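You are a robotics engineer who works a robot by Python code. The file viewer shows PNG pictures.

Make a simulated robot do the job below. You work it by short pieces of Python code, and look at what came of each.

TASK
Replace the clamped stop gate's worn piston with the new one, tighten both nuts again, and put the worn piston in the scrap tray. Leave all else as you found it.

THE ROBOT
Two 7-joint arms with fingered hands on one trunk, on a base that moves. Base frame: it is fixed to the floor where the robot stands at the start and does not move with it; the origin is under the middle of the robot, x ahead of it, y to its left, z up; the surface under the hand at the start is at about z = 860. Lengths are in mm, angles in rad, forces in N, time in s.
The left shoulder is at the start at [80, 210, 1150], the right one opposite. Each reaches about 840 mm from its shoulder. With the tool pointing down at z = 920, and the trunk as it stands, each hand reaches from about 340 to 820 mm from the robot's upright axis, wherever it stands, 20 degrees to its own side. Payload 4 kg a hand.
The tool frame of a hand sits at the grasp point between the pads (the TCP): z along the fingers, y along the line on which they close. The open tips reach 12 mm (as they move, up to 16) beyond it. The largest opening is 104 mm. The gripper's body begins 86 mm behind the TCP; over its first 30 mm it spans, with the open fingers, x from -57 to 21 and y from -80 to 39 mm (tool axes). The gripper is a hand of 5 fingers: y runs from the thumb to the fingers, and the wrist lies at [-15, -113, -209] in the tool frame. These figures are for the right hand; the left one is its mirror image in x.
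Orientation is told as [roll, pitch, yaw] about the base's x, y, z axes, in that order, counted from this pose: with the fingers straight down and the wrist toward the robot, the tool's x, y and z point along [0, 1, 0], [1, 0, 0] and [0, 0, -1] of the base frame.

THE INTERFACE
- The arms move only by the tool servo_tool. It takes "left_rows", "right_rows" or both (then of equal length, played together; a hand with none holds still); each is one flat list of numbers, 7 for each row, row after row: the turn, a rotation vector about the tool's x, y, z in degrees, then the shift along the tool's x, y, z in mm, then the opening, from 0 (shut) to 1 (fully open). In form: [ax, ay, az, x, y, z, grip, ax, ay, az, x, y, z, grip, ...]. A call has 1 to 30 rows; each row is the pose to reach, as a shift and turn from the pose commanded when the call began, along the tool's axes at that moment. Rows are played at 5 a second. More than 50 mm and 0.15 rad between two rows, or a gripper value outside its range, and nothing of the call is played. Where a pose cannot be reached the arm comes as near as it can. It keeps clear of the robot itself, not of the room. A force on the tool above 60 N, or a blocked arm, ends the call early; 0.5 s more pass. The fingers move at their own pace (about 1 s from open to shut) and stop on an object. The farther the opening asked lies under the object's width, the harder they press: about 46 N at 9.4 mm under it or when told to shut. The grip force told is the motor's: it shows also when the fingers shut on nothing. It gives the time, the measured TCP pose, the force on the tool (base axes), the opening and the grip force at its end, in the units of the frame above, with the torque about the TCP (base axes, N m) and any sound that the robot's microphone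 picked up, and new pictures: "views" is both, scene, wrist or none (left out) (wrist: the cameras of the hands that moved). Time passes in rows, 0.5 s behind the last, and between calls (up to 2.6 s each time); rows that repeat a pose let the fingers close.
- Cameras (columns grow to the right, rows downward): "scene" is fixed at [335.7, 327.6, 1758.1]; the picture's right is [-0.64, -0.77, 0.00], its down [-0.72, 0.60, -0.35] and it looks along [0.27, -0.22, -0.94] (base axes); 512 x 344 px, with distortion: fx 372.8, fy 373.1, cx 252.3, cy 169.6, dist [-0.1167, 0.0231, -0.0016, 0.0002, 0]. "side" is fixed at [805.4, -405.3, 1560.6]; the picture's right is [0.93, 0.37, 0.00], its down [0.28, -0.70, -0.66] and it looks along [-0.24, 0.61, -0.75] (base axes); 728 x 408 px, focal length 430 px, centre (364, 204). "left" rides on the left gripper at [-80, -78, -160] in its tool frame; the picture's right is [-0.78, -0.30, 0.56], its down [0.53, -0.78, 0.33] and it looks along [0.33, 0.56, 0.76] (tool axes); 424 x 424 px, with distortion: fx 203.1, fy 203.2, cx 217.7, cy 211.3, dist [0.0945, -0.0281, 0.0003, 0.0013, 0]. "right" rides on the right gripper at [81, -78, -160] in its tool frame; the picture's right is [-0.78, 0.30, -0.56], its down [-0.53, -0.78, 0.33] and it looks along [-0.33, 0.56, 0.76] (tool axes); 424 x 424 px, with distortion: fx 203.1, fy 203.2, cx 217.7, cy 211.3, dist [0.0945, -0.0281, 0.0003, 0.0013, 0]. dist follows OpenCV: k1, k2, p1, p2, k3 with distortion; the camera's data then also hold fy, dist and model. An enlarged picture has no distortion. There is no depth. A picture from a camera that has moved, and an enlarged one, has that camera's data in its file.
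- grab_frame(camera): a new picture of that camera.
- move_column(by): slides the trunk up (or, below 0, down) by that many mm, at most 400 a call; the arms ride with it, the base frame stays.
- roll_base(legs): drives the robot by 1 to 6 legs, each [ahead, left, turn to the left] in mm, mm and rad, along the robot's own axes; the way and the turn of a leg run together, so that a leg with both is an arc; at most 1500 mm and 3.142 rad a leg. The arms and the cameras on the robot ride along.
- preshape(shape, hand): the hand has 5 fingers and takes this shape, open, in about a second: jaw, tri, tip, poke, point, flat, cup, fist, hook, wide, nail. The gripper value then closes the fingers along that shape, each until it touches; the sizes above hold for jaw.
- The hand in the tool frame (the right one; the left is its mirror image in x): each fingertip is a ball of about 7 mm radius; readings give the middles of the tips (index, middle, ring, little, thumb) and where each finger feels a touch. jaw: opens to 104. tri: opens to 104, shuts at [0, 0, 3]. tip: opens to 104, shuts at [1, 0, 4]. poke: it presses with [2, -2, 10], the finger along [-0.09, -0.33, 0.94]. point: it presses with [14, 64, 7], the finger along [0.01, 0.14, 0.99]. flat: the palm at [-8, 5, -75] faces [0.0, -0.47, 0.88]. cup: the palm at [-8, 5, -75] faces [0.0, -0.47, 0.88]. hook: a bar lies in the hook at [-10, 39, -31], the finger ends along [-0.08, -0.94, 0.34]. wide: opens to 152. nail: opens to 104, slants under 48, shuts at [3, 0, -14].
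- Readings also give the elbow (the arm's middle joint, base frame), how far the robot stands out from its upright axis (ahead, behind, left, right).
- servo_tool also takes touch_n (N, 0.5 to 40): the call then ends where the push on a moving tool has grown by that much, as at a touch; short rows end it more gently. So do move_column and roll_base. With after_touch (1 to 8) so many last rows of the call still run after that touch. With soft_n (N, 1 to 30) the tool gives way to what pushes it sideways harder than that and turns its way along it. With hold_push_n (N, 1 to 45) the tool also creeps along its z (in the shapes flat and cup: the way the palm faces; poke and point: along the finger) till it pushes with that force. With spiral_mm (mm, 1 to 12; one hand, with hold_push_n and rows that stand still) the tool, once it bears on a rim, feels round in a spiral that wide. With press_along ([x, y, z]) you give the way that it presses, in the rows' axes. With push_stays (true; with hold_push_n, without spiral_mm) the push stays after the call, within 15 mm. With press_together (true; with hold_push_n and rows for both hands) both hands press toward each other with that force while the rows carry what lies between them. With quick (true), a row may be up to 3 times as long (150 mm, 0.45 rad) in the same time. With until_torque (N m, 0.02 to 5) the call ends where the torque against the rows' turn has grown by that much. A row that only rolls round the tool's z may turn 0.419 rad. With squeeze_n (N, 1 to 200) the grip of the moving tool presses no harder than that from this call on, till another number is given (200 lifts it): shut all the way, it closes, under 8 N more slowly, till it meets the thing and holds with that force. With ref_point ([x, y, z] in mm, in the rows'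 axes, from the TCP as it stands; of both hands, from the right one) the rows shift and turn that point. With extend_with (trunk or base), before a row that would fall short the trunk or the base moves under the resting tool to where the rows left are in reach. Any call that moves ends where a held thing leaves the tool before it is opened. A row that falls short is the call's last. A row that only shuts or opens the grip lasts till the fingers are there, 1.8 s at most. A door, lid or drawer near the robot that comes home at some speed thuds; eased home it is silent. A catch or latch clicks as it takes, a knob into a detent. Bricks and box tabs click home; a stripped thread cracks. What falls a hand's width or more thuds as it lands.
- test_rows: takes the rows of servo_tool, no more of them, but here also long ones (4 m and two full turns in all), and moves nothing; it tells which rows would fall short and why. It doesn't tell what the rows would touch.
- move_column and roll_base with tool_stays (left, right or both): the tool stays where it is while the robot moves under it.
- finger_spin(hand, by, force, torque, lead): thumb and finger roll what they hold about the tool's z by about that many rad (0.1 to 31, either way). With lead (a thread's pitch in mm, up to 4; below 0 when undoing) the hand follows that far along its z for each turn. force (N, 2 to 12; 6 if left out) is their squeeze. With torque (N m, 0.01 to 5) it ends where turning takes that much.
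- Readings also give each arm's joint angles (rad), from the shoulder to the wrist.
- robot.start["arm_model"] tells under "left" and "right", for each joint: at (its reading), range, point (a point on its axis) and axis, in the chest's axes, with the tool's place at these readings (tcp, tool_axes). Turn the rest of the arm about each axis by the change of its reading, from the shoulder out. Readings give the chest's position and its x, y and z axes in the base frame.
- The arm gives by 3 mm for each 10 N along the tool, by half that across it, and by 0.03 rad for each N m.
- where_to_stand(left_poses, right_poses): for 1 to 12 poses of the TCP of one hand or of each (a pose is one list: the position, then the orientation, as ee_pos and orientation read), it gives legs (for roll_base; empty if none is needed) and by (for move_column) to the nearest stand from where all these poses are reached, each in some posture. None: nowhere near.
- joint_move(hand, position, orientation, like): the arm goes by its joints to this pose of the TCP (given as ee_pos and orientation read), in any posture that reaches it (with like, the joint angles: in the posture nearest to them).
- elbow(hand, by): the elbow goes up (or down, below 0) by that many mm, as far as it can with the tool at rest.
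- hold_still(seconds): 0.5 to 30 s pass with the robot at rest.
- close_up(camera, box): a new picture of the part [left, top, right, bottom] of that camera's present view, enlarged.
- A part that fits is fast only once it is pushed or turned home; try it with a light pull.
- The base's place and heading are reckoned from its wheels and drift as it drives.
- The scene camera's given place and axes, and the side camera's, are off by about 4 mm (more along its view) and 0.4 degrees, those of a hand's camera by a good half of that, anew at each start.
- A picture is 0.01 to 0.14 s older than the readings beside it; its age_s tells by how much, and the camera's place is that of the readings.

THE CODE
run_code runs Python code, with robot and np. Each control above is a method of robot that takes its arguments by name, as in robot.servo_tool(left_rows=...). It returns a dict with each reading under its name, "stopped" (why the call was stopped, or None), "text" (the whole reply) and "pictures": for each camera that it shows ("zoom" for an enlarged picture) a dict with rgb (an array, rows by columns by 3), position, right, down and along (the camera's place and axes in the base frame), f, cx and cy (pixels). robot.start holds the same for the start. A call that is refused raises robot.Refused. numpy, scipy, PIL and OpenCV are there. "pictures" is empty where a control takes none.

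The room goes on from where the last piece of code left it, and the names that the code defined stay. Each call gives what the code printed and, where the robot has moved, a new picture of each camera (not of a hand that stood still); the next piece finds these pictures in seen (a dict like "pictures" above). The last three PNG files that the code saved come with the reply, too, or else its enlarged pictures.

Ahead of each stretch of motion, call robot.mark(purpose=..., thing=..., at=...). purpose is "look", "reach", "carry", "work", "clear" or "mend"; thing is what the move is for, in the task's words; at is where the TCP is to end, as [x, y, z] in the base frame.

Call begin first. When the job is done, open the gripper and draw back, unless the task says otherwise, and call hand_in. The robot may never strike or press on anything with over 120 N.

Request:
begin()

```text
The code runs in /workdir/runs/start0.
clock: 0.0
left_ee_pos: [363.7, 399.2, 1055.3]
left_orientation: [-0.003, 0.002, 0.0]
left_wrist_force: [-0.9, 0.4, 0.1]
left_torque: [0.01, -0.02, 0.0]
left_finger_gap: 103.7
left_grip_force: 0.0
left_shape: jaw
left_fingertips: [[-5.9, 58.6, 3.1], [11.8, 59.2, 4.5], [27.4, 59.9, 1.0], [43.7, 57.3, -18.7], [0.0, -59.0, 2.1]]
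left_joint angles: [1.381, 1.105, -0.55, 2.009, 1.223, -2.012, 0.136]
left_elbow: [116.1, 466.1, 1000.1]
right_ee_pos: [494.3, -3.7, 1041.5]
right_orientation: [-0.003, 0.002, 0.0]
right_wrist_force: [-0.4, 0.1, 0.0]
right_torque: [0.01, 0.02, 0.01]
right_finger_gap: 103.6
right_grip_force: 0.1
right_shape: jaw
right_fingertips: [[5.8, 58.2, 3.2], [-10.8, 58.2, 4.4], [-28.3, 59.4, -0.1], [-42.5, 57.5, -19.6], [0.6, -59.2, 0.8]]
right_joint angles: [-0.775, 1.031, 0.265, 1.691, -0.625, -2.012, 0.094]
right_elbow: [251.6, -34.2, 981.8]
trunk travel left (down, up): [-525.0, 315.0]
robot x, y, heading: [-1.9, 1.9, -0.002]
stands out: [570.0, 270.0, 538.0, 299.0]
chest position: [2.0, 2.5, 1149.8]
chest axes: [[1.0, 0.0, -0.0021], [0.0, 1.0, -0.0017], [0.0021, 0.0017, 1.0]]
at 0 s; pictures: scene, right, left, side
```

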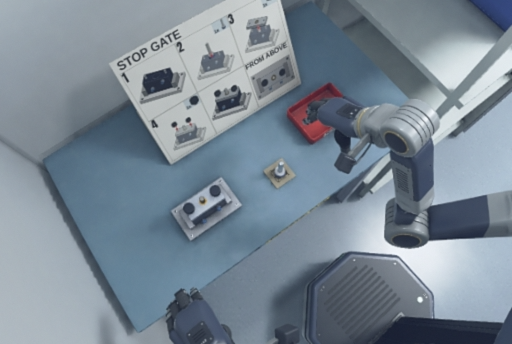

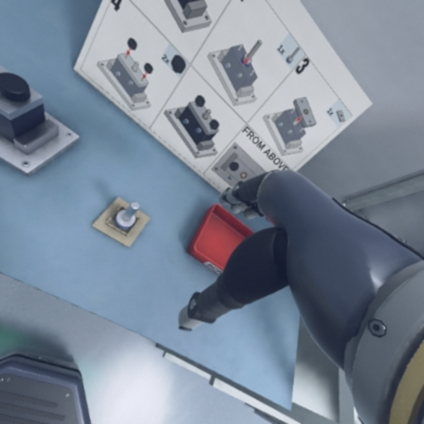

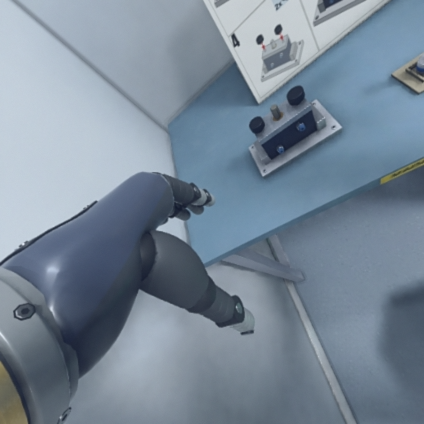

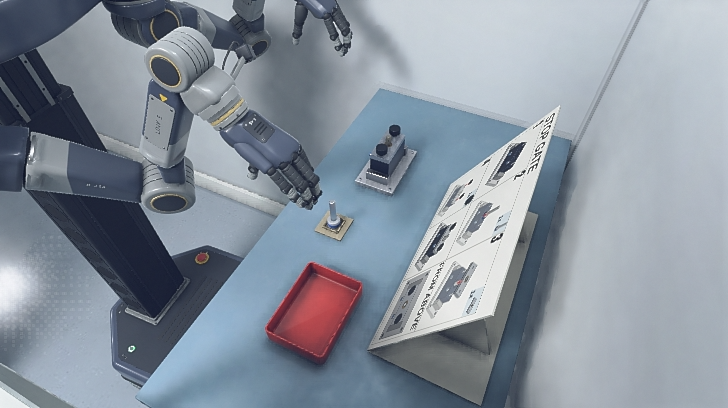

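```python
from PIL import Image
import os
print(robot.start.keys())
def save(p,name):
    Image.fromarray(np.asarray(p['rgb']).astype(np.uint8)).save(name)
def zoom(cam,box,name):
    r=robot.close_up(camera=cam,box=box)
    p=r['pictures']['zoom']; save(p,name); return p
z1=zoom('scene',[105,0,310,170],'a.png')
z2=zoom('scene',[160,165,255,250],'b.png')
z3=zoom('side',[345,115,430,200],'c.png')
print({k:(v if k!='rgb' else v.shape) for k,v in z1.items()})
print({k:(v if k!='rgb' else v.shape) for k,v in robot.start['pictures']['scene'].items()})
```

```text
dict_keys(['stopped', 'text', 'clock', 'left_ee_pos', 'left_orientation', 'left_wrist_force', 'left_torque', 'left_finger_gap', 'left_grip_force', 'left_shape', 'left_fingertips', 'left_joint angles', 'left_elbow', 'right_ee_pos', 'right_orientation', 'right_wrist_force', 'right_torque', 'right_finger_gap', 'right_grip_force', 'right_shape', 'right_fingertips', 'right_joint angles', 'right_elbow', 'trunk travel left (down, up)', 'robot x, y, heading', 'stands out', 'chest position', 'chest axes', 'pictures', 'arm_model'])
{'position': array([ 335.7,  327.6, 1758.1]), 'right': array([-0.6372, -0.7707,  0.    ]), 'down': array([-0.7216,  0.5967, -0.3511]), 'along': array([ 0.2706, -0.2237, -0.9363]), 'f': 728.1, 'cx': 348.1, 'cy': 344.5, 'age_s': 0.121, 'rgb': (346, 512, 3)}
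{'position': array([ 335.7,  327.6, 1758.1]), 'right': array([-0.6372, -0.7707,  0.    ]), 'down': array([-0.7216,  0.5967, -0.3511]), 'along': array([ 0.2706, -0.2237, -0.9363]), 'f': 372.8, 'cx': 252.3, 'cy': 169.6, 'fy': 373.1, 'dist': array([-0.1167,  0.0231, -0.0016,  0.0002,  0.    ]), 'model': 'radial', 'age_s': 0.121, 'rgb': (344, 512, 3)}
at 0 s; pictures: a.png, b.png, c.png
```

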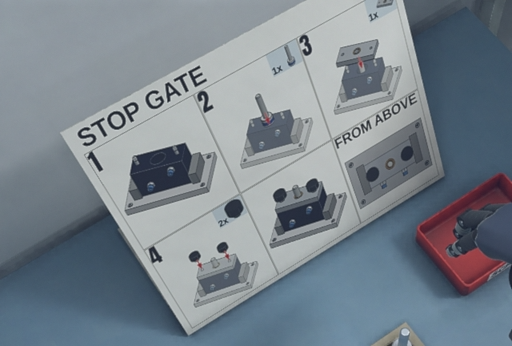

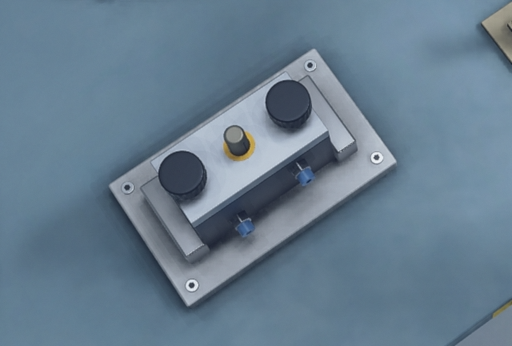

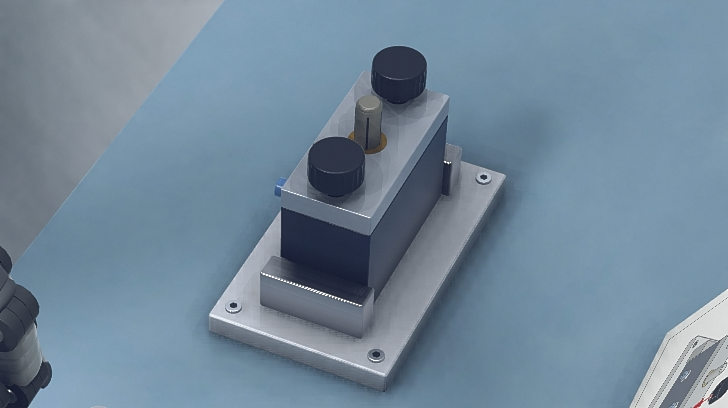

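```python
z4=zoom('scene',[185,30,255,90],'a.png')
z5=zoom('scene',[230,0,300,60],'b.png')
z6=zoom('scene',[155,85,225,155],'c.png')
```

```text
at 0 s; pictures: a.png, b.png, c.png
```

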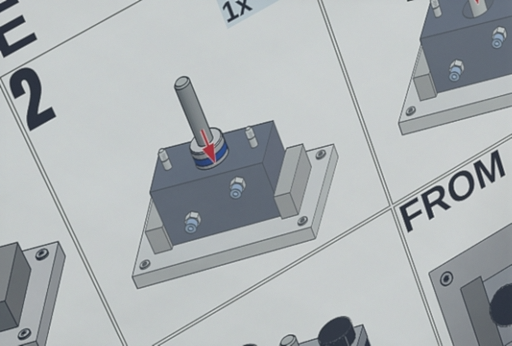

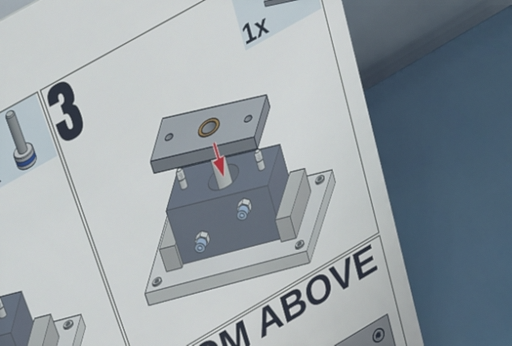

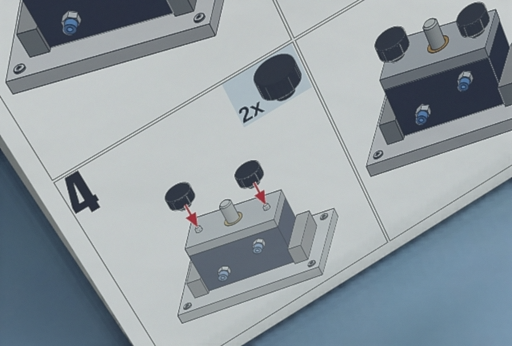

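```python
z7=zoom('side',[305,190,365,250],'a.png')
z8=zoom('scene',[255,148,305,198],'b.png')
z9=zoom('left',[240,75,350,185],'c.png')
```

```text
at 0 s; pictures: a.png, b.png, c.png
```

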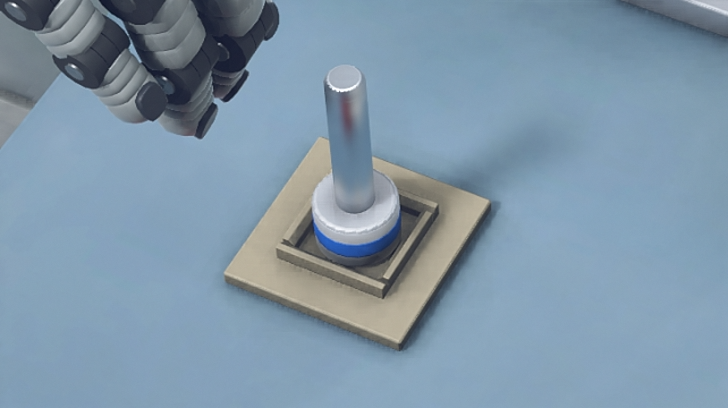

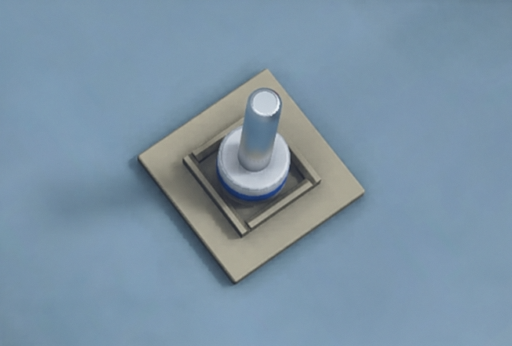

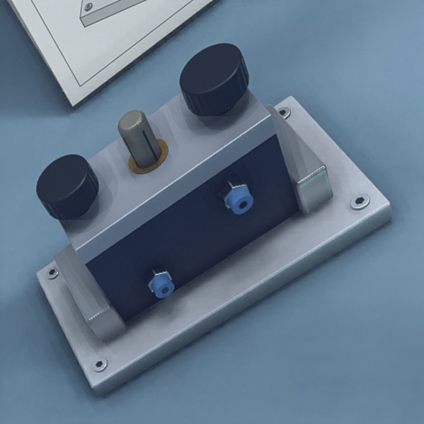

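```python
z10=zoom('right',[85,185,160,260],'a.png')
z11=zoom('right',[190,20,350,180],'b.png')
z12=zoom('right',[85,20,245,180],'c.png')
```

```text
at 0 s; pictures: a.png, b.png, c.png
```

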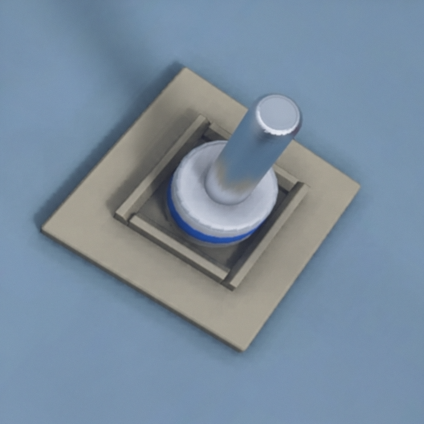

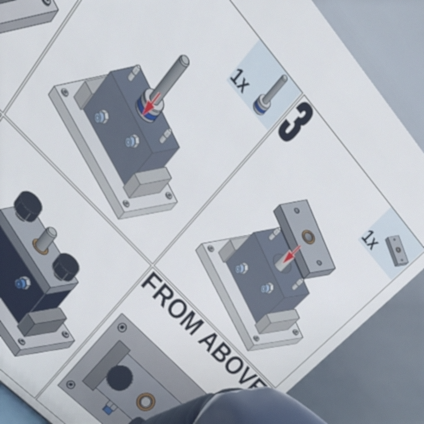

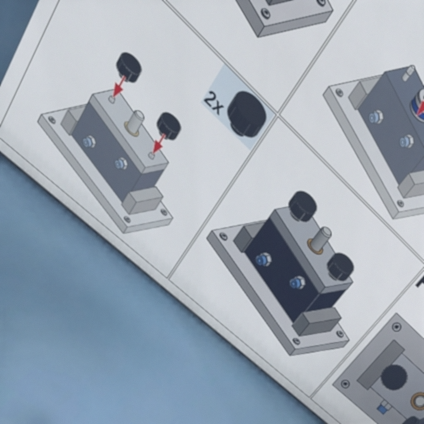

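```python
import cv2
from scipy.spatial.transform import Rotation as Rot
from scipy.optimize import least_squares
np.set_printoptions(precision=2,suppress=True,linewidth=160)
def ray(p,uv):
    u,v=uv
    if 'dist' in p and p.get('dist') is not None:
        K=np.array([[p['f'],0,p['cx']],[0,p.get('fy',p['f']),p['cy']],[0,0,1.]])
        x,y=cv2.undistortPoints(np.array([[[u,v]]],float),K,np.array(p['dist'],float))[0,0]
    else:
        x=(u-p['cx'])/p['f']; y=(v-p['cy'])/p['f']
    d=x*np.array(p['right'])+y*np.array(p['down'])+np.array(p['along'])
    return np.array(p['position'],float),d/np.linalg.norm(d)
def proj(p,X):
    X=np.atleast_2d(np.array(X,float))-np.array(p['position'])
    c=np.c_[X@np.array(p['right']),X@np.array(p['down']),X@np.array(p['along'])]
    if 'dist' in p and p.get('dist') is not None:
        K=np.array([[p['f'],0,p['cx']],[0,p.get('fy',p['f']),p['cy']],[0,0,1.]])
        return cv2.projectPoints(c,np.zeros(3),np.zeros(3),K,np.array(p['dist'],float))[0][:,0]
    return np.c_[p['f']*c[:,0]/c[:,2]+p['cx'],p['f']*c[:,1]/c[:,2]+p['cy']]
def tri(*obs):
    A=np.zeros((3,3));b=np.zeros(3);rs=[]
    for p,uv in obs:
        o,d=ray(p,uv);M=np.eye(3)-np.outer(d,d);A+=M;b+=M@o;rs.append((o,M))
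    X=np.linalg.solve(A,b)
    return X,np.array([np.linalg.norm(M@(X-o)) for o,M in rs])
def onz(p,uv,z):
    o,d=ray(p,uv);return o+d*(z-o[2])/d[2]
F={'scrFR':[(z2,(310,65)),(z3,(376,355)),(z9,(284,113))],
'scrNR':[(z2,(377,157)),(z3,(233,306)),(z9,(360,202))],
'scrNL':[(z2,(191,286)),(z9,(100,365))],
'scrFL':[(z2,(127,188)),(z3,(484,177)),(z9,(53,272))],
'nutR':[(z2,(289,101)),(z3,(335,156)),(z9,(212,67))],
'nutL':[(z2,(181,173)),(z3,(399,61)),(z9,(63,178))],
'rod':[(z2,(234,135)),(z3,(368,103)),(z9,(130,121))],
'bush':[(z2,(239,146)),(z3,(368,141)),(z9,(148,156))],
'covNR':[(z2,(329,131)),(z3,(281,190)),(z9,(272,115))],
'covNL':[(z2,(191,221)),(z9,(76,250))],
'covFR':[(z2,(288,72)),(z3,(370,218))],
'covFL':[(z2,(151,161)),(z3,(449,96))],
'newtop':[(z8,(265,102)),(z7,(344,77)),(z10,(279,113))],
'cardNL':[(z8,(235,280)),(z7,(320,138)),(z10,(42,229))],
'cardNR':[(z8,(365,191)),(z7,(224,274)),(z10,(245,348))],
'cardFR':[(z8,(267,69)),(z7,(400,344)),(z10,(360,186))],
'cardFL':[(z8,(138,157)),(z7,(490,201)),(z10,(184,67))],
}
for k,o in F.items():
    X,e=tri(*o);print(k,X,e)
    if len(o)==3: print('     ',tri(o[0],o[1])[0],tri(o[0],o[2])[0],tri(o[1],o[2])[0])
print(robot.start['arm_model'])
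z13=zoom('side',[255,250,375,370],'a.png')
z14=zoom('right',[0,60,120,180],'b.png')
z15=zoom('scene',[275,70,365,160],'c.png')
```

```text
scrFR [617.24 202.18 879.18] [3.55 6.52 4.56]
      [618.73 201.35 884.43] [619.83 198.23 869.77] [617.52 204.64 878.04]
scrNR [545.19 207.59 878.97] [4.18 6.5  4.24]
      [547.06 206.39 884.02] [547.18 203.43 868.66] [545.46 210.42 877.68]
scrNL [554.46 338.08 872.08] [1.26 1.26]
scrFL [626.56 334.52 878.73] [3.32 6.42 3.98]
      [627.64 333.42 883.45] [627.02 332.67 872.81] [627.53 336.9  877.64]
nutR [583.1  235.37 959.9 ] [3.23 5.96 3.47]
      [584.18 234.91 963.56] [583.11 232.89 955.28] [583.92 237.28 959.25]
nutL [587.97 306.12 960.02] [3.1  6.32 3.9 ]
      [589.03 305.47 964.21] [588.   304.08 955.05] [588.91 308.11 959.3 ]
rod [585.85 271.19 962.54] [3.27 5.65 3.36]
      [586.85 270.32 966.47] [586.03 269.08 957.9 ] [586.61 273.3  961.79]
bush [586.18 271.22 940.34] [3.43 6.23 3.54]
      [587.28 270.57 944.22] [585.92 268.99 935.77] [587.19 273.28 939.57]
covNR [560.84 226.76 939.81] [3.66 6.46 3.66]
      [562.19 226.21 943.67] [560.81 223.91 934.47] [561.69 228.91 939.02]
covNL [568.66 316.06 933.96] [1.44 1.44]
covFR [604.84 222.73 944.46] [4.83 4.83]
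covFL [611.64 313.73 944.35] [4.26 4.26]
newtop [541.84  74.36 944.77] [4.63 5.76 3.6 ]
      [543.73  73.1  947.74] [536.28  74.11 953.18] [542.75  77.89 940.62]
cardNL [514.84 105.11 873.3 ] [4.33 6.06 3.68]
      [516.91 104.05 875.76] [509.41 104.43 884.78] [515.48 109.03 867.97]
cardNR [510.88  46.84 873.59] [5.06 5.75 3.1 ]
      [512.55  45.55 875.91] [503.1   49.88 895.87] [511.78  50.13 869.16]
cardFR [569.53  42.74 872.48] [5.15 5.94 3.9 ]
      [571.42  41.27 876.11] [562.6   43.73 884.63] [570.53  46.34 867.77]
cardFL [573.37 101.59 872.6 ] [4.5  5.89 3.73]
      [575.22 100.33 875.83] [567.7  100.74 880.99] [574.5  105.53 867.64]
{'left': {'at': [1.38021, 1.10497, -0.54943, 2.00975, 1.22295, -2.01271, 0.13526], 'range': [[-1.8675, 1.8675], [-1.15192, 2.16421], [-2.56563, 2.56563], [0.03491, 2.56563], [-2.86234, 2.86234], [-2.00713, 2.00713], [-3.00197, 3.00197]], 'point': [[77.5, 208.0, 70.6], [77.6, 208.1, 0.6], [92.9, 287.1, -39.6], [117.0, 466.0, -148.9], [152.7, 435.9, -62.6], [245.8, 410.7, 117.2], [288.0, 410.8, 61.4]], 'axis': [[-0.0021, -0.0017, 1.0], [0.9819, -0.1895, 0.0017], [-0.1703, -0.878, 0.4473], [0.7939, -0.3911, -0.4655], [-0.456, 0.1234, -0.8814], [-0.1074, -0.9907, -0.0831], [-0.6036, -0.0015, 0.7973]], 'slides': [False, False, False, False, False, False, False], 'tcp': [359.7, 396.1, -91.8], 'tool_axes': [[-0.0002, 1.0, 0.0017], [1.0, 0.0002, 0.0022], [0.0022, 0.0017, -1.0]]}, 'right': {'at': [-0.7751, 1.03097, 0.26581, 1.6914, -0.62483, -2.01254, 0.09495], 'range': [[-1.8675, 1.8675], [-1.15192, 2.16421], [-2.56563, 2.56563], [0.03491, 2.56563], [-2.86234, 2.86234], [-2.00713, 2.00713], [-3.00197, 3.00197]], 'point': [[77.5, -212.0, 69.9], [77.6, -211.9, -0.1], [132.9, -157.8, -46.1], [251.0, -34.8, -170.2], [281.6, -39.0, -77.1], [375.1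, -21.7, 103.4], [417.4, -21.7, 47.6]], 'axis': [[0.0021, 0.0017, -1.0], [0.6998, -0.7144, 0.0003], [0.6139, 0.6011, -0.5117], [0.5792, -0.7834, -0.2255], [0.4586, 0.0844, 0.8846], [0.0755, -0.9956, 0.0558], [0.6044, 0.0012, -0.7967]], 'slides': [False, False, False, False, False, False, False], 'tcp': [489.3, -6.4, -105.5], 'tool_axes': [[0.0001, 1.0, 0.0015], [1.0, -0.0001, 0.0032], [0.0032, 0.0015, -1.0]]}}
at 0 s; pictures: a.png, b.png, c.png
```

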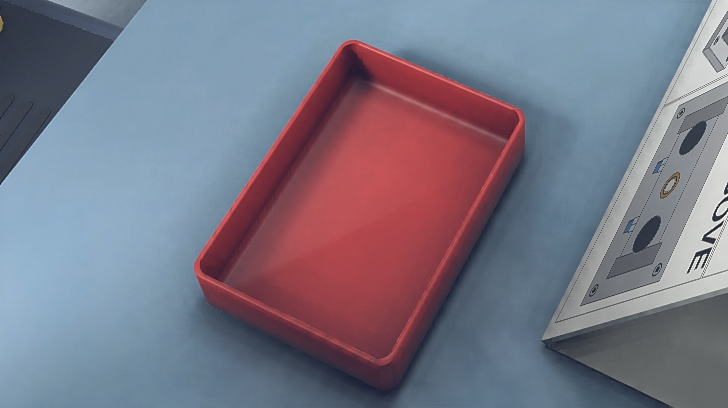

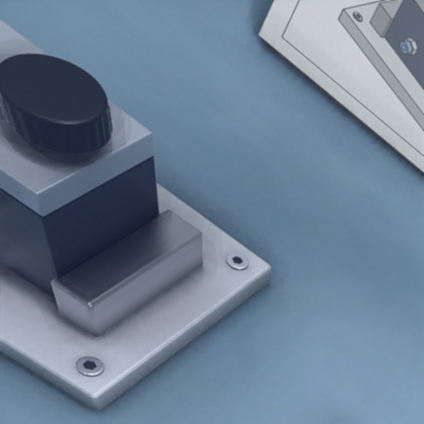

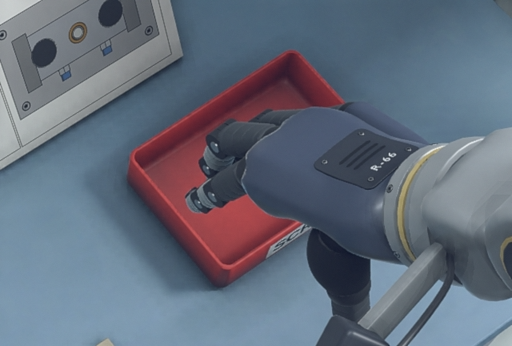

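```python
# camera tags and tool poses for each picture
R0=np.array([[0,1,0],[1,0,0],[0,0,-1.]]).T
def Rtool(o): return Rot.from_euler('xyz',o).as_matrix()@R0
for z in (z1,z2,z4,z5,z6,z8,z15): z['cam']='scene'
for z in (z3,z7,z13): z['cam']='side'
z9['cam']='left'
for z in (z10,z11,z12,z14): z['cam']='right'
F['scrFR'].append((z14,(237,261)));F['scrNR'].append((z14,(90,366)))
F['covNR'].append((z14,(43,196)));F['covFR'].append((z14,(152,133)))
F['trayFL']=[(z13,(521,111)),(z15,(131,155))]
F['trayFR']=[(z13,(383,365)),(z15,(293,51))]
F['trayNL']=[(z13,(350,41)),(z15,(224,271))]
def corr(p,c):
    # c: 3 shift (camera axes), 3 rotation (camera axes)
    A=np.array([p['right'],p['down'],p['along']]).T
    U,_,Vt=np.linalg.svd(A);A=U@Vt
    q=dict(p);q['position']=np.array(p['position'])+A@c[:3]
    B=A@Rot.from_rotvec(c[3:6]).as_matrix()
    q['right'],q['down'],q['along']=B[:,0],B[:,1],B[:,2]
    return q
cams=['scene','side','left','right']
sig={'scene':[3,3,6,.005,.005,.005],'side':[3,3,6,.005,.005,.005],'left':[1.7,1.7,3,.003,.003,.003],'right':[1.7,1.7,3,.003,.003,.003]}
def bundle(F,extra=None,px=1.2):
    ks=list(F);X0=np.array([tri(*F[k])[0] for k in ks])
    def res(x):
        C={c:x[6*i:6*i+6]*np.array(sig[c]) for i,c in enumerate(cams)}
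        X=dict(zip(ks,x[24:].reshape(-1,3)));r=list(x[:24]);cache={}
        for k in ks:
            for p,uv in F[k]:
                if id(p) not in cache: cache[id(p)]=corr(p,C[p['cam']])
                r+=list((proj(cache[id(p)],X[k])[0]-np.array(uv))/px)
        if extra: r+=list(extra(X,C))
        return np.array(r)
    s=least_squares(res,np.r_[np.zeros(24),X0.ravel()],loss='soft_l1',f_scale=2.5)
    C={c:s.x[6*i:6*i+6]*np.array(sig[c]) for i,c in enumerate(cams)}
    cov=np.linalg.inv(s.jac.T@s.jac);sd=np.sqrt(np.diag(cov))[24:].reshape(-1,3)
    return dict(zip(ks,s.x[24:].reshape(-1,3))),C,dict(zip(ks,sd)),s
def ex(X,C):
    r=[]
    for g in (['scrFR','scrNR','scrNL','scrFL'],['cardNL','cardNR','cardFR','cardFL'],['covNR','covNL','covFR','covFL','bush'],['nutL','nutR'],['trayFL','trayFR','trayNL']):
        m=np.mean([X[k][2] for k in g]);r+=[(X[k][2]-m)/0.3 for k in g]
    r+=list((X['rod']-X['bush'])[:2]/0.4)
    return r
X,C,sd,s=bundle(F,ex)
for k in X: print(k,X[k],sd[k])
print(s.x[:24].reshape(4,6),np.sqrt(np.mean(s.fun**2)))
```

```text
scrFR [615.33 203.87 875.23] [2.16 1.5  2.87]
scrNR [543.4  208.91 875.1 ] [1.91 1.47 2.88]
scrNL [552.35 341.23 875.14] [2.04 1.75 2.89]
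scrFL [624.5  335.96 875.17] [2.29 1.77 2.9 ]
nutR [581.15 236.66 956.92] [1.99 1.46 2.46]
nutL [585.88 307.39 956.99] [2.05 1.59 2.48]
rod [583.98 272.56 959.42] [2.01 1.5  2.48]
bush [584.16 272.58 936.83] [2.02 1.51 2.55]
covNR [559.36 227.59 936.55] [1.91 1.45 2.54]
covNL [566.29 319.33 936.66] [2.03 1.62 2.55]
covFR [601.92 225.41 936.73] [2.06 1.47 2.54]
covFL [608.54 316.17 936.72] [2.16 1.7  2.56]
newtop [540.31  74.79 939.48] [1.79 1.44 2.45]
cardNL [512.85 105.87 866.49] [1.81 1.47 2.86]
cardNR [509.09  46.92 866.65] [1.79 1.56 2.86]
cardFR [568.02  42.91 866.51] [1.95 1.58 2.84]
cardFL [571.85 102.25 866.55] [1.97 1.48 2.85]
trayFL [650.6  -47.75 897.2 ] [2.24 1.96 2.8 ]
trayFR [ 641.38 -193.63  897.  ] [2.22 2.44 2.8 ]
trayNL [547.54 -40.16 896.85] [1.95 1.9  2.8 ]
[[-0.5  -0.22  0.94 -1.24 -0.47  0.15]
 [-0.67  0.43 -0.12 -0.7  -1.07  0.38]
 [-0.37  0.19  0.48 -0.43 -0.53 -0.39]
 [ 0.34  0.14 -0.57 -0.3   0.5  -0.21]] 0.5138878208932808
at 0 s; pictures: none, as the robot has not moved
```

```python
def cp(p): return corr(p,C[p['cam']])
def big(p,box,name,k=4,pts=None):
    im=np.asarray(p['rgb']).astype(np.uint8);l,t,r,b=box
    im=cv2.resize(im[t:b,l:r],None,fx=k,fy=k,interpolation=cv2.INTER_CUBIC)
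    im=(255*(im/255.)**0.7).astype(np.uint8).copy()
    if pts is not None:
        for u,v in pts: cv2.circle(im,(int(round((u-l+.5)*k-.5)),int(round((v-t+.5)*k-.5))),1,(255,0,0),-1)
    Image.fromarray(im).save(name)
def circ(c,r,n=36):
    a=np.linspace(0,2*np.pi,n,endpoint=False);return np.array(c)+np.c_[r*np.cos(a),r*np.sin(a),0*a]
P=np.vstack([circ(X['nutR'],13),circ(X['nutR']-[0,0,13],13),circ(X['nutL'],13),circ(X['nutL']-[0,0,13],13),circ(X['rod'],6,16),circ(X['bush'],9,16)])
big(z3,(260,30,480,260),'a.png',4,proj(cp(z3),P))
big(z9,(20,30,300,290),'b.png',3,proj(cp(z9),P))
n=X['newtop']
P=np.vstack([circ(n,6,16),circ(n-[0,0,56],14),circ(n-[0,0,72],14)])
big(z7,(220,50,500,360),'c.png',3,proj(cp(z7),P))
print(robot.where_to_stand(left_poses=[[586,307,950,0,0,-0.067],[581,237,950,0,0,-0.067],[584,272,1000,0,0,-0.067],[520,400,870,0,0,0]],right_poses=[[584,272,950,0,0,0],[584,272,1040,0,0,0],[540,75,930,0,0,0],[590,-110,930,0,0,0]])['text'])
```

```text
legs: [[150.0, 75.0, 0.0]]
by: 0.0
at 0 s; pictures: scene, side, a.png, b.png, c.png
```

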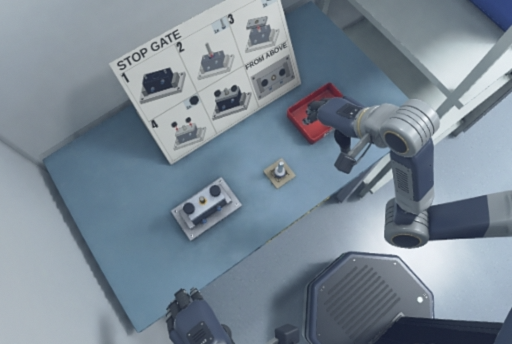

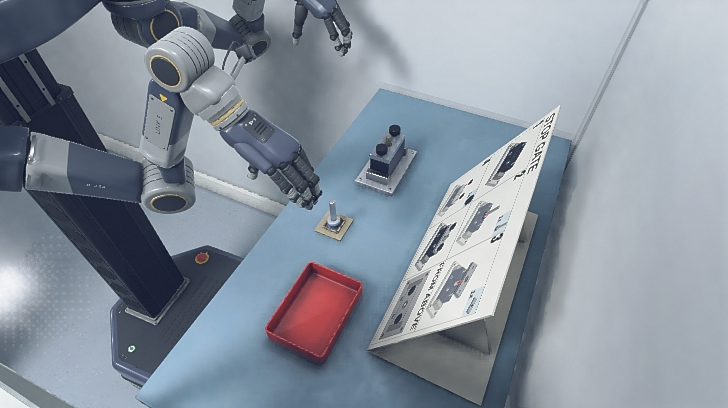

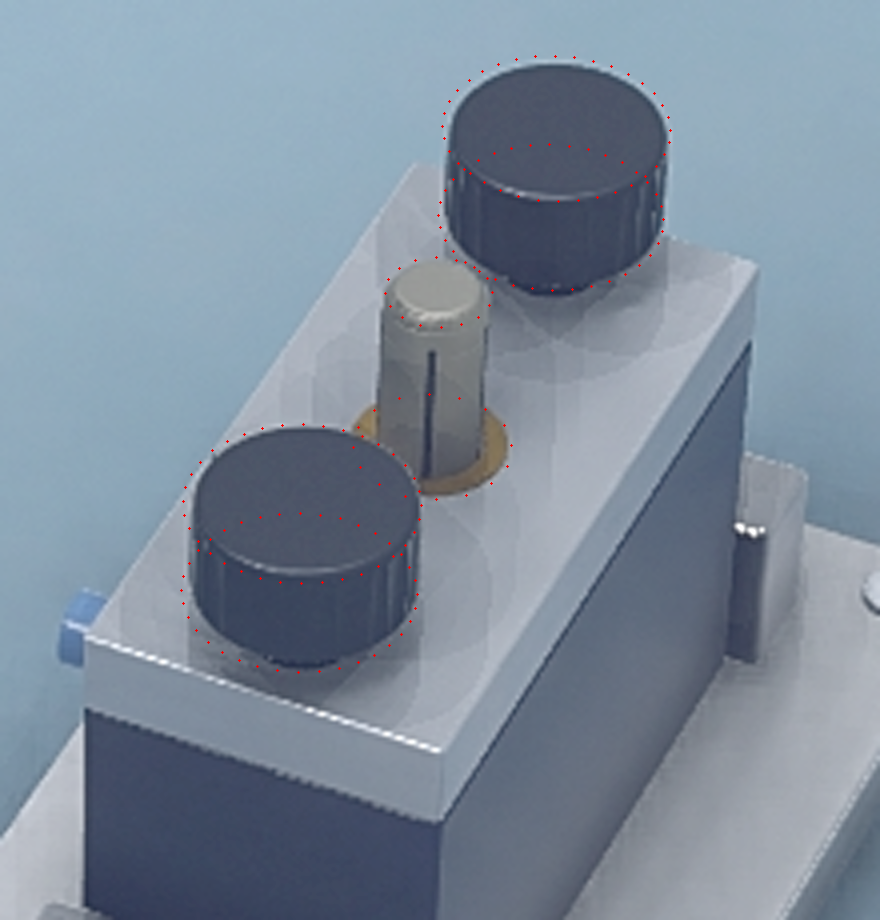

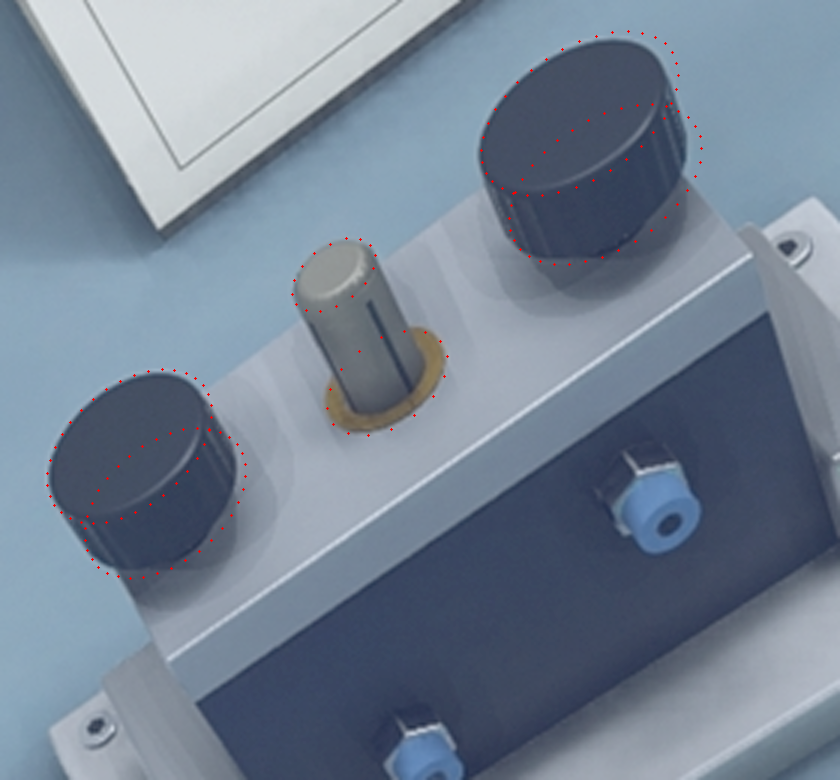

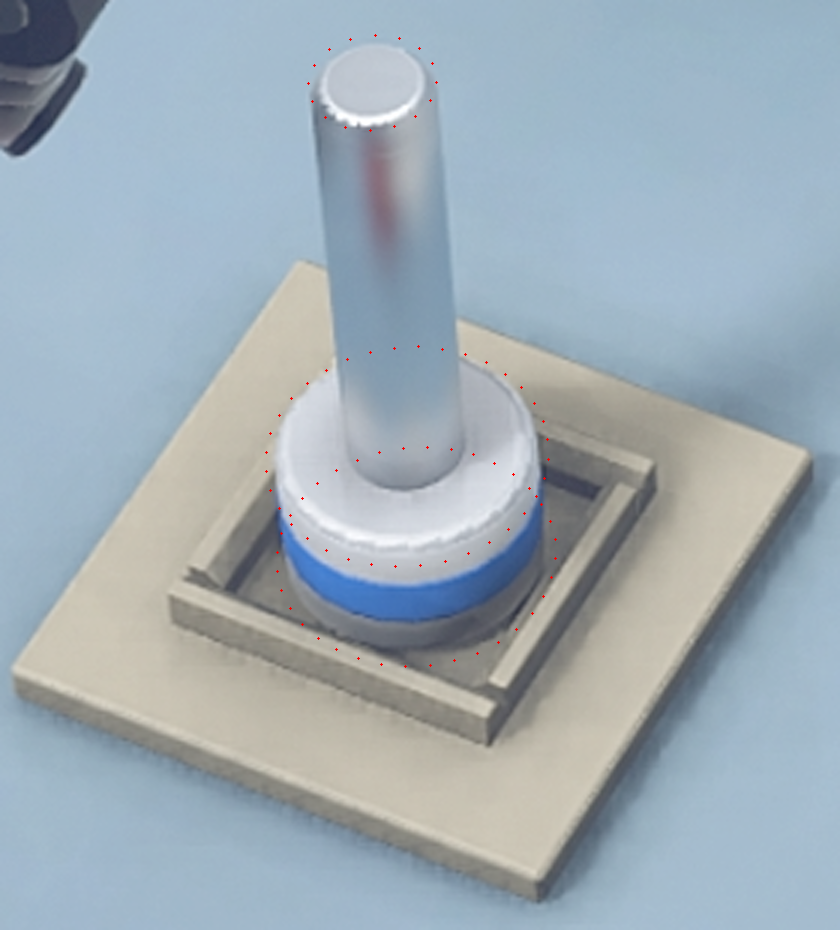

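```python
state={h:(np.array(robot.start[h+'_ee_pos']),Rtool(robot.start[h+'_orientation'])) for h in ('left','right')}
def rowto(h,pos,ori,g,frm=None):
    p,R=frm or state[h]
    Rt=Rtool(ori) if np.size(ori)==3 else ori
    return list(np.degrees(Rot.from_matrix(R.T@Rt).as_rotvec()))+list(R.T@(np.array(pos,float)-p))+[g]
def test(h,poses):
    rows=[]
    for q in poses: rows+=rowto(h,q[:3],q[3:],1.0)
    return robot.test_rows(**{h+'_rows':[float(v) for v in rows]})['text']
for yaw in (-0.067,0.4,-0.5):
    print('L',yaw,test('left',[[586,307,1000,0,0,yaw],[586,307,950,0,0,yaw],[581,237,1000,0,0,yaw],[581,237,950,0,0,yaw],[584,272,930,0,0,yaw],[584,400,1000,0,0,yaw],[560,400,875,0,0,yaw]]))
for yaw in (0,0.3,0.6,0.9):
    print('R',yaw,test('right',[[584,272,1020,0,0,yaw],[584,272,950,0,0,yaw],[584,272,1040,0,0,yaw],[540,75,1000,0,0,yaw],[540,75,930,0,0,yaw],[590,-110,980,0,0,yaw],[590,-110,930,0,0,yaw]]))
```

```text
L -0.067 every row is in reach
left fingertips at the last pose, as now bent (base frame): [[617.0, 390.0, 873.0], [619.0, 407.0, 872.0], [621.0, 424.0, 876.0], [619.0, 439.0, 895.0], [501.0, 404.0, 874.0]]
L 0.4 every row is in reach
left fingertips at the last pose, as now bent (base frame): [[615.0, 417.0, 873.0], [610.0, 433.0, 872.0], [604.0, 449.0, 876.0], [595.0, 462.0, 895.0], [505.0, 377.0, 874.0]]
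L -0.5 every row is in reach
left fingertips at the last pose, as now bent (base frame): [[608.0, 367.0, 873.0], [617.0, 381.0, 872.0], [626.0, 396.0, 876.0], [630.0, 410.0, 895.0], [508.0, 428.0, 874.0]]
R 0 right hand would fall short: row 1, 2, 3 (row 1: joint 4 at its end (1 is at the shoulder); short by 14.0 mm and 0.0 rad; another posture of the arm reaches the last pose; with extend_with the robot looks for a place from which the rows are in reach)
right fingertips at the last pose, as now bent (base frame): [[646.0, -104.0, 929.0], [647.0, -121.0, 927.0], [647.0, -138.0, 931.0], [645.0, -153.0, 950.0], [529.0, -110.0, 929.0]]
R 0.3 every row is in reach
right fingertips at the last pose, as now bent (base frame): [[642.0, -87.0, 929.0], [648.0, -103.0, 928.0], [653.0, -119.0, 932.0], [656.0, -134.0, 950.0], [532.0, -128.0, 929.0]]
R 0.6 every row is in reach
right fingertips at the last pose, as now bent (base frame): [[633.0, -72.0, 929.0], [643.0, -86.0, 928.0], [653.0, -100.0, 932.0], [660.0, -113.0, 951.0], [540.0, -143.0, 929.0]]
R 0.9 every row is in reach
right fingertips at the last pose, as now bent (base frame): [[620.0, -61.0, 929.0], [634.0, -71.0, 928.0], [647.0, -81.0, 932.0], [657.0, -92.0, 951.0], [552.0, -156.0, 929.0]]
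at 0 s; pictures: scene, side
```

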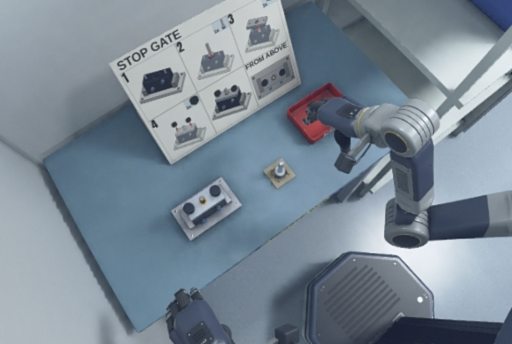

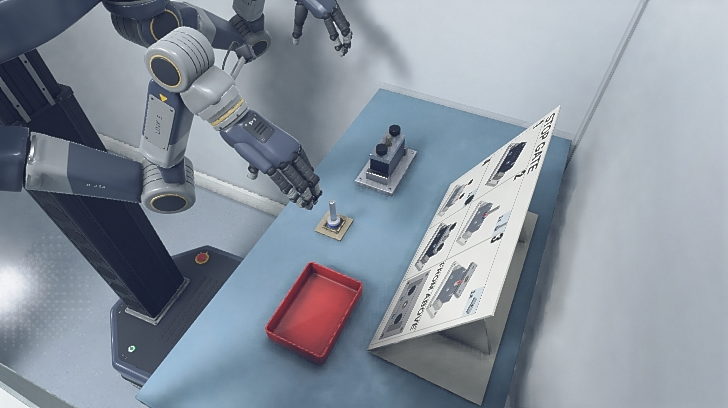

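```python
from scipy.spatial.transform import Slerp
last={'r':robot.start}
grip={'left':1.0,'right':1.0}
def upd(r):
    last['r']=r
    for h in ('left','right'):
        if h+'_ee_pos' in r: state[h]=(np.array(r[h+'_ee_pos'],float),Rtool(r[h+'_orientation']))
    return r
def show(r,h,full=False):
    if full: print(r['text']);return
    print('t',r.get('clock'),'stopped:',r['stopped'])
    for k in ('ee_pos','orientation','wrist_force','torque','finger_gap','grip_force'): print('  ',k,r.get(h+'_'+k),end=';')
    print()
    known=('clock','trunk','robot x','stands','chest')
    for l in r['text'].split('\n'):
        if l.startswith(known) : continue
        if any(l.startswith(s+'_'+k) for s in ('left','right') for k in ('ee_pos','orientation','wrist_force','torque','finger_gap','grip_force','shape','joint','elbow')): continue
        if l.startswith(('left' if h=='right' else 'right')+'_fingertips'): continue
        print('   |',l)
def path(h,way,ori=None,g=None,step=35,rnd=25,n=None,gfrac=(0,1),ofrac=(0,1)):
    """rows along a polyline with rounded corners and an eased speed"""
    p0,Ra=state[h];W=[p0]+[np.array(w,float) for w in way]
    pts=[W[0]]
    for i in range(1,len(W)-1):
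        a,b,c=W[i-1],W[i],W[i+1]
        d1=min(rnd,np.linalg.norm(b-a)/2);d2=min(rnd,np.linalg.norm(c-b)/2)
        s=b+(a-b)/np.linalg.norm(a-b)*d1;e=b+(c-b)/np.linalg.norm(c-b)*d2
        pts+=[(1-t)**2*s+2*t*(1-t)*b+t*t*e for t in np.linspace(0,1,12)]
    pts.append(W[-1]);pts=np.array(pts)
    L=np.r_[0,np.cumsum(np.linalg.norm(np.diff(pts,axis=0),axis=1)+1e-9)]
    Rb=Ra if ori is None else Rtool(ori)
    rv=Rot.from_matrix(Ra.T@Rb).as_rotvec();ang=np.linalg.norm(rv)
    if n is None: n=int(max(2,np.ceil(1.3*L[-1]/step),np.ceil(1.3*ang/0.12/(ofrac[1]-ofrac[0]))))
    g0=grip[h];g=g0 if g is None else g
    rows=[]
    for t in np.arange(1,n+1)/n:
        u=0.5*t+0.5*(3*t*t-2*t**3)
        p=np.array([np.interp(u*L[-1],L,pts[:,k]) for k in range(3)])
        uo=np.clip((u-ofrac[0])/(ofrac[1]-ofrac[0]),0,1);ug=np.clip((u-gfrac[0])/(gfrac[1]-gfrac[0]),0,1)
        rows.append(list(np.degrees(rv*uo))+list(Ra.T@(p-p0))+[g0+(g-g0)*ug])
    return rows
def flat(rows): return [float(v) for r in rows for v in r]
def play(h,rows,**kw):
    r=upd(robot.servo_tool(**{h+'_rows':flat(rows)},**kw));grip[h]=float(rows[-1][6]);return r
def go(h,way,ori=None,g=None,step=35,rnd=25,n=None,gfrac=(0,1),ofrac=(0,1),**kw):
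    return play(h,path(h,way,ori,g,step,rnd,n,gfrac,ofrac),**kw)
sc=dict(robot.start['pictures']['scene']);sc['cam']='scene'
for nm,uv in dict(tNL=(137,331),tFL=(42,160),tN=(300,215),bL=(171,164),bR=(302,85)).items(): print(nm,onz(cp(sc),uv,862))
YAW=-0.067
robot.mark(purpose='reach',thing='left nut',at=[586,307,954])
r=upd(robot.preshape(shape='tip',hand='left'));show(r,'left')
r=go('left',[[575,312,1020],[586,307.4,990]],ori=[0,0,YAW],g=0.48);show(r,'left')
```

```text
tNL [458.93 569.71 862.  ]
tFL [972.41 536.39 862.  ]
tN [427.14 105.45 862.  ]
bL [738.16 271.56 862.  ]
bR [ 698.26 -147.81  862.  ]
t 0.9 stopped: None
   ee_pos [363.5, 398.8, 1055.5];   orientation [-0.003, 0.004, 0.0];   wrist_force [0.6, 0.3, 0.1];   torque [-0.01, 0.0, 0.03];   finger_gap 103.2;   grip_force 0.0;
   | left_fingertips: [[-0.9, 58.1, 3.0], [8.4, -4.0, -42.2], [24.7, -7.6, -51.9], [37.1, -8.2, -56.0], [0.0, -59.0, 2.1]]
t 3.4 stopped: None
   ee_pos [586.8, 308.2, 989.4];   orientation [-0.001, -0.004, -0.064];   wrist_force [0.2, 0.0, -0.4];   torque [0.01, 0.02, -0.02];   finger_gap 50.1;   grip_force 6.4;
   | left_fingertips: [[0.3, 30.2, 4.4], [8.8, -3.8, -46.6], [25.4, -7.2, -54.9], [35.7, -8.4, -62.3], [0.3, -33.4, 2.4]]
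   | left joints allow a turn about the tool's z of: [1.745, -2.443]
at 3 s; pictures: scene, left, side
```

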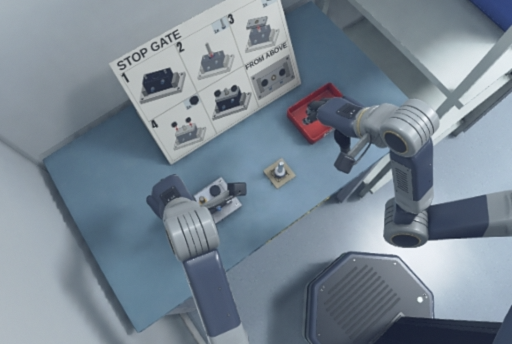

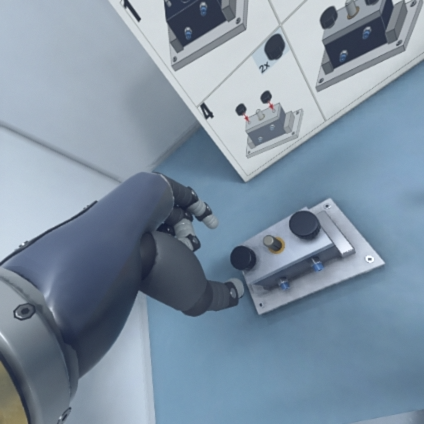

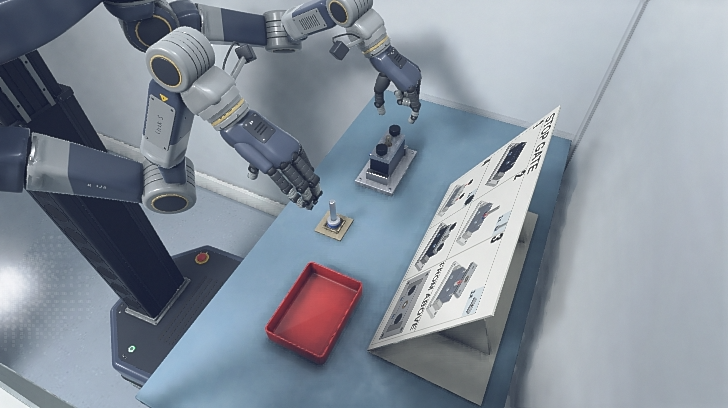

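```python
def zz(cam,box,name='a.png'):
    p=zoom(cam,box,name);p['cam']=cam;return p
def tips(h,r=None):
    r=r or last['r'];p,R=np.array(r[h+'_ee_pos']),Rtool(r[h+'_orientation'])
    return p+np.array(r[h+'_fingertips'])@R.T
y1=zz('left',[190,190,300,300]);y2=zz('left',[280,180,390,290]);y3=zz('side',[350,85,450,175])
T=tips('left')
def sph(p,c,r,n=24):
    d=np.array(c)-p['position'];d/=np.linalg.norm(d);a=np.cross(d,[0,0.3,1]);a/=np.linalg.norm(a);b=np.cross(d,a)
    t=np.linspace(0,2*np.pi,n,endpoint=False);return np.array(c)+r*(np.outer(np.cos(t),a)+np.outer(np.sin(t),b))
def model(p):
    return np.vstack([circ(X['nutR'],12),circ(X['nutL'],12),circ(X['rod'],6,16),circ(X['bush'],9,16)]+[X[k] for k in X])
for p,nm in ((y1,'a.png'),(y2,'b.png'),(y3,'c.png')):
    q=cp(p);P=np.vstack([model(q),sph(q,T[0],7),sph(q,T[4],7)])
    big(p,(0,0,424,424) if nm!='c.png' else (150,0,600,408),nm,2,proj(q,P))
```

```text
at 3 s; pictures: a.png, b.png, c.png
```

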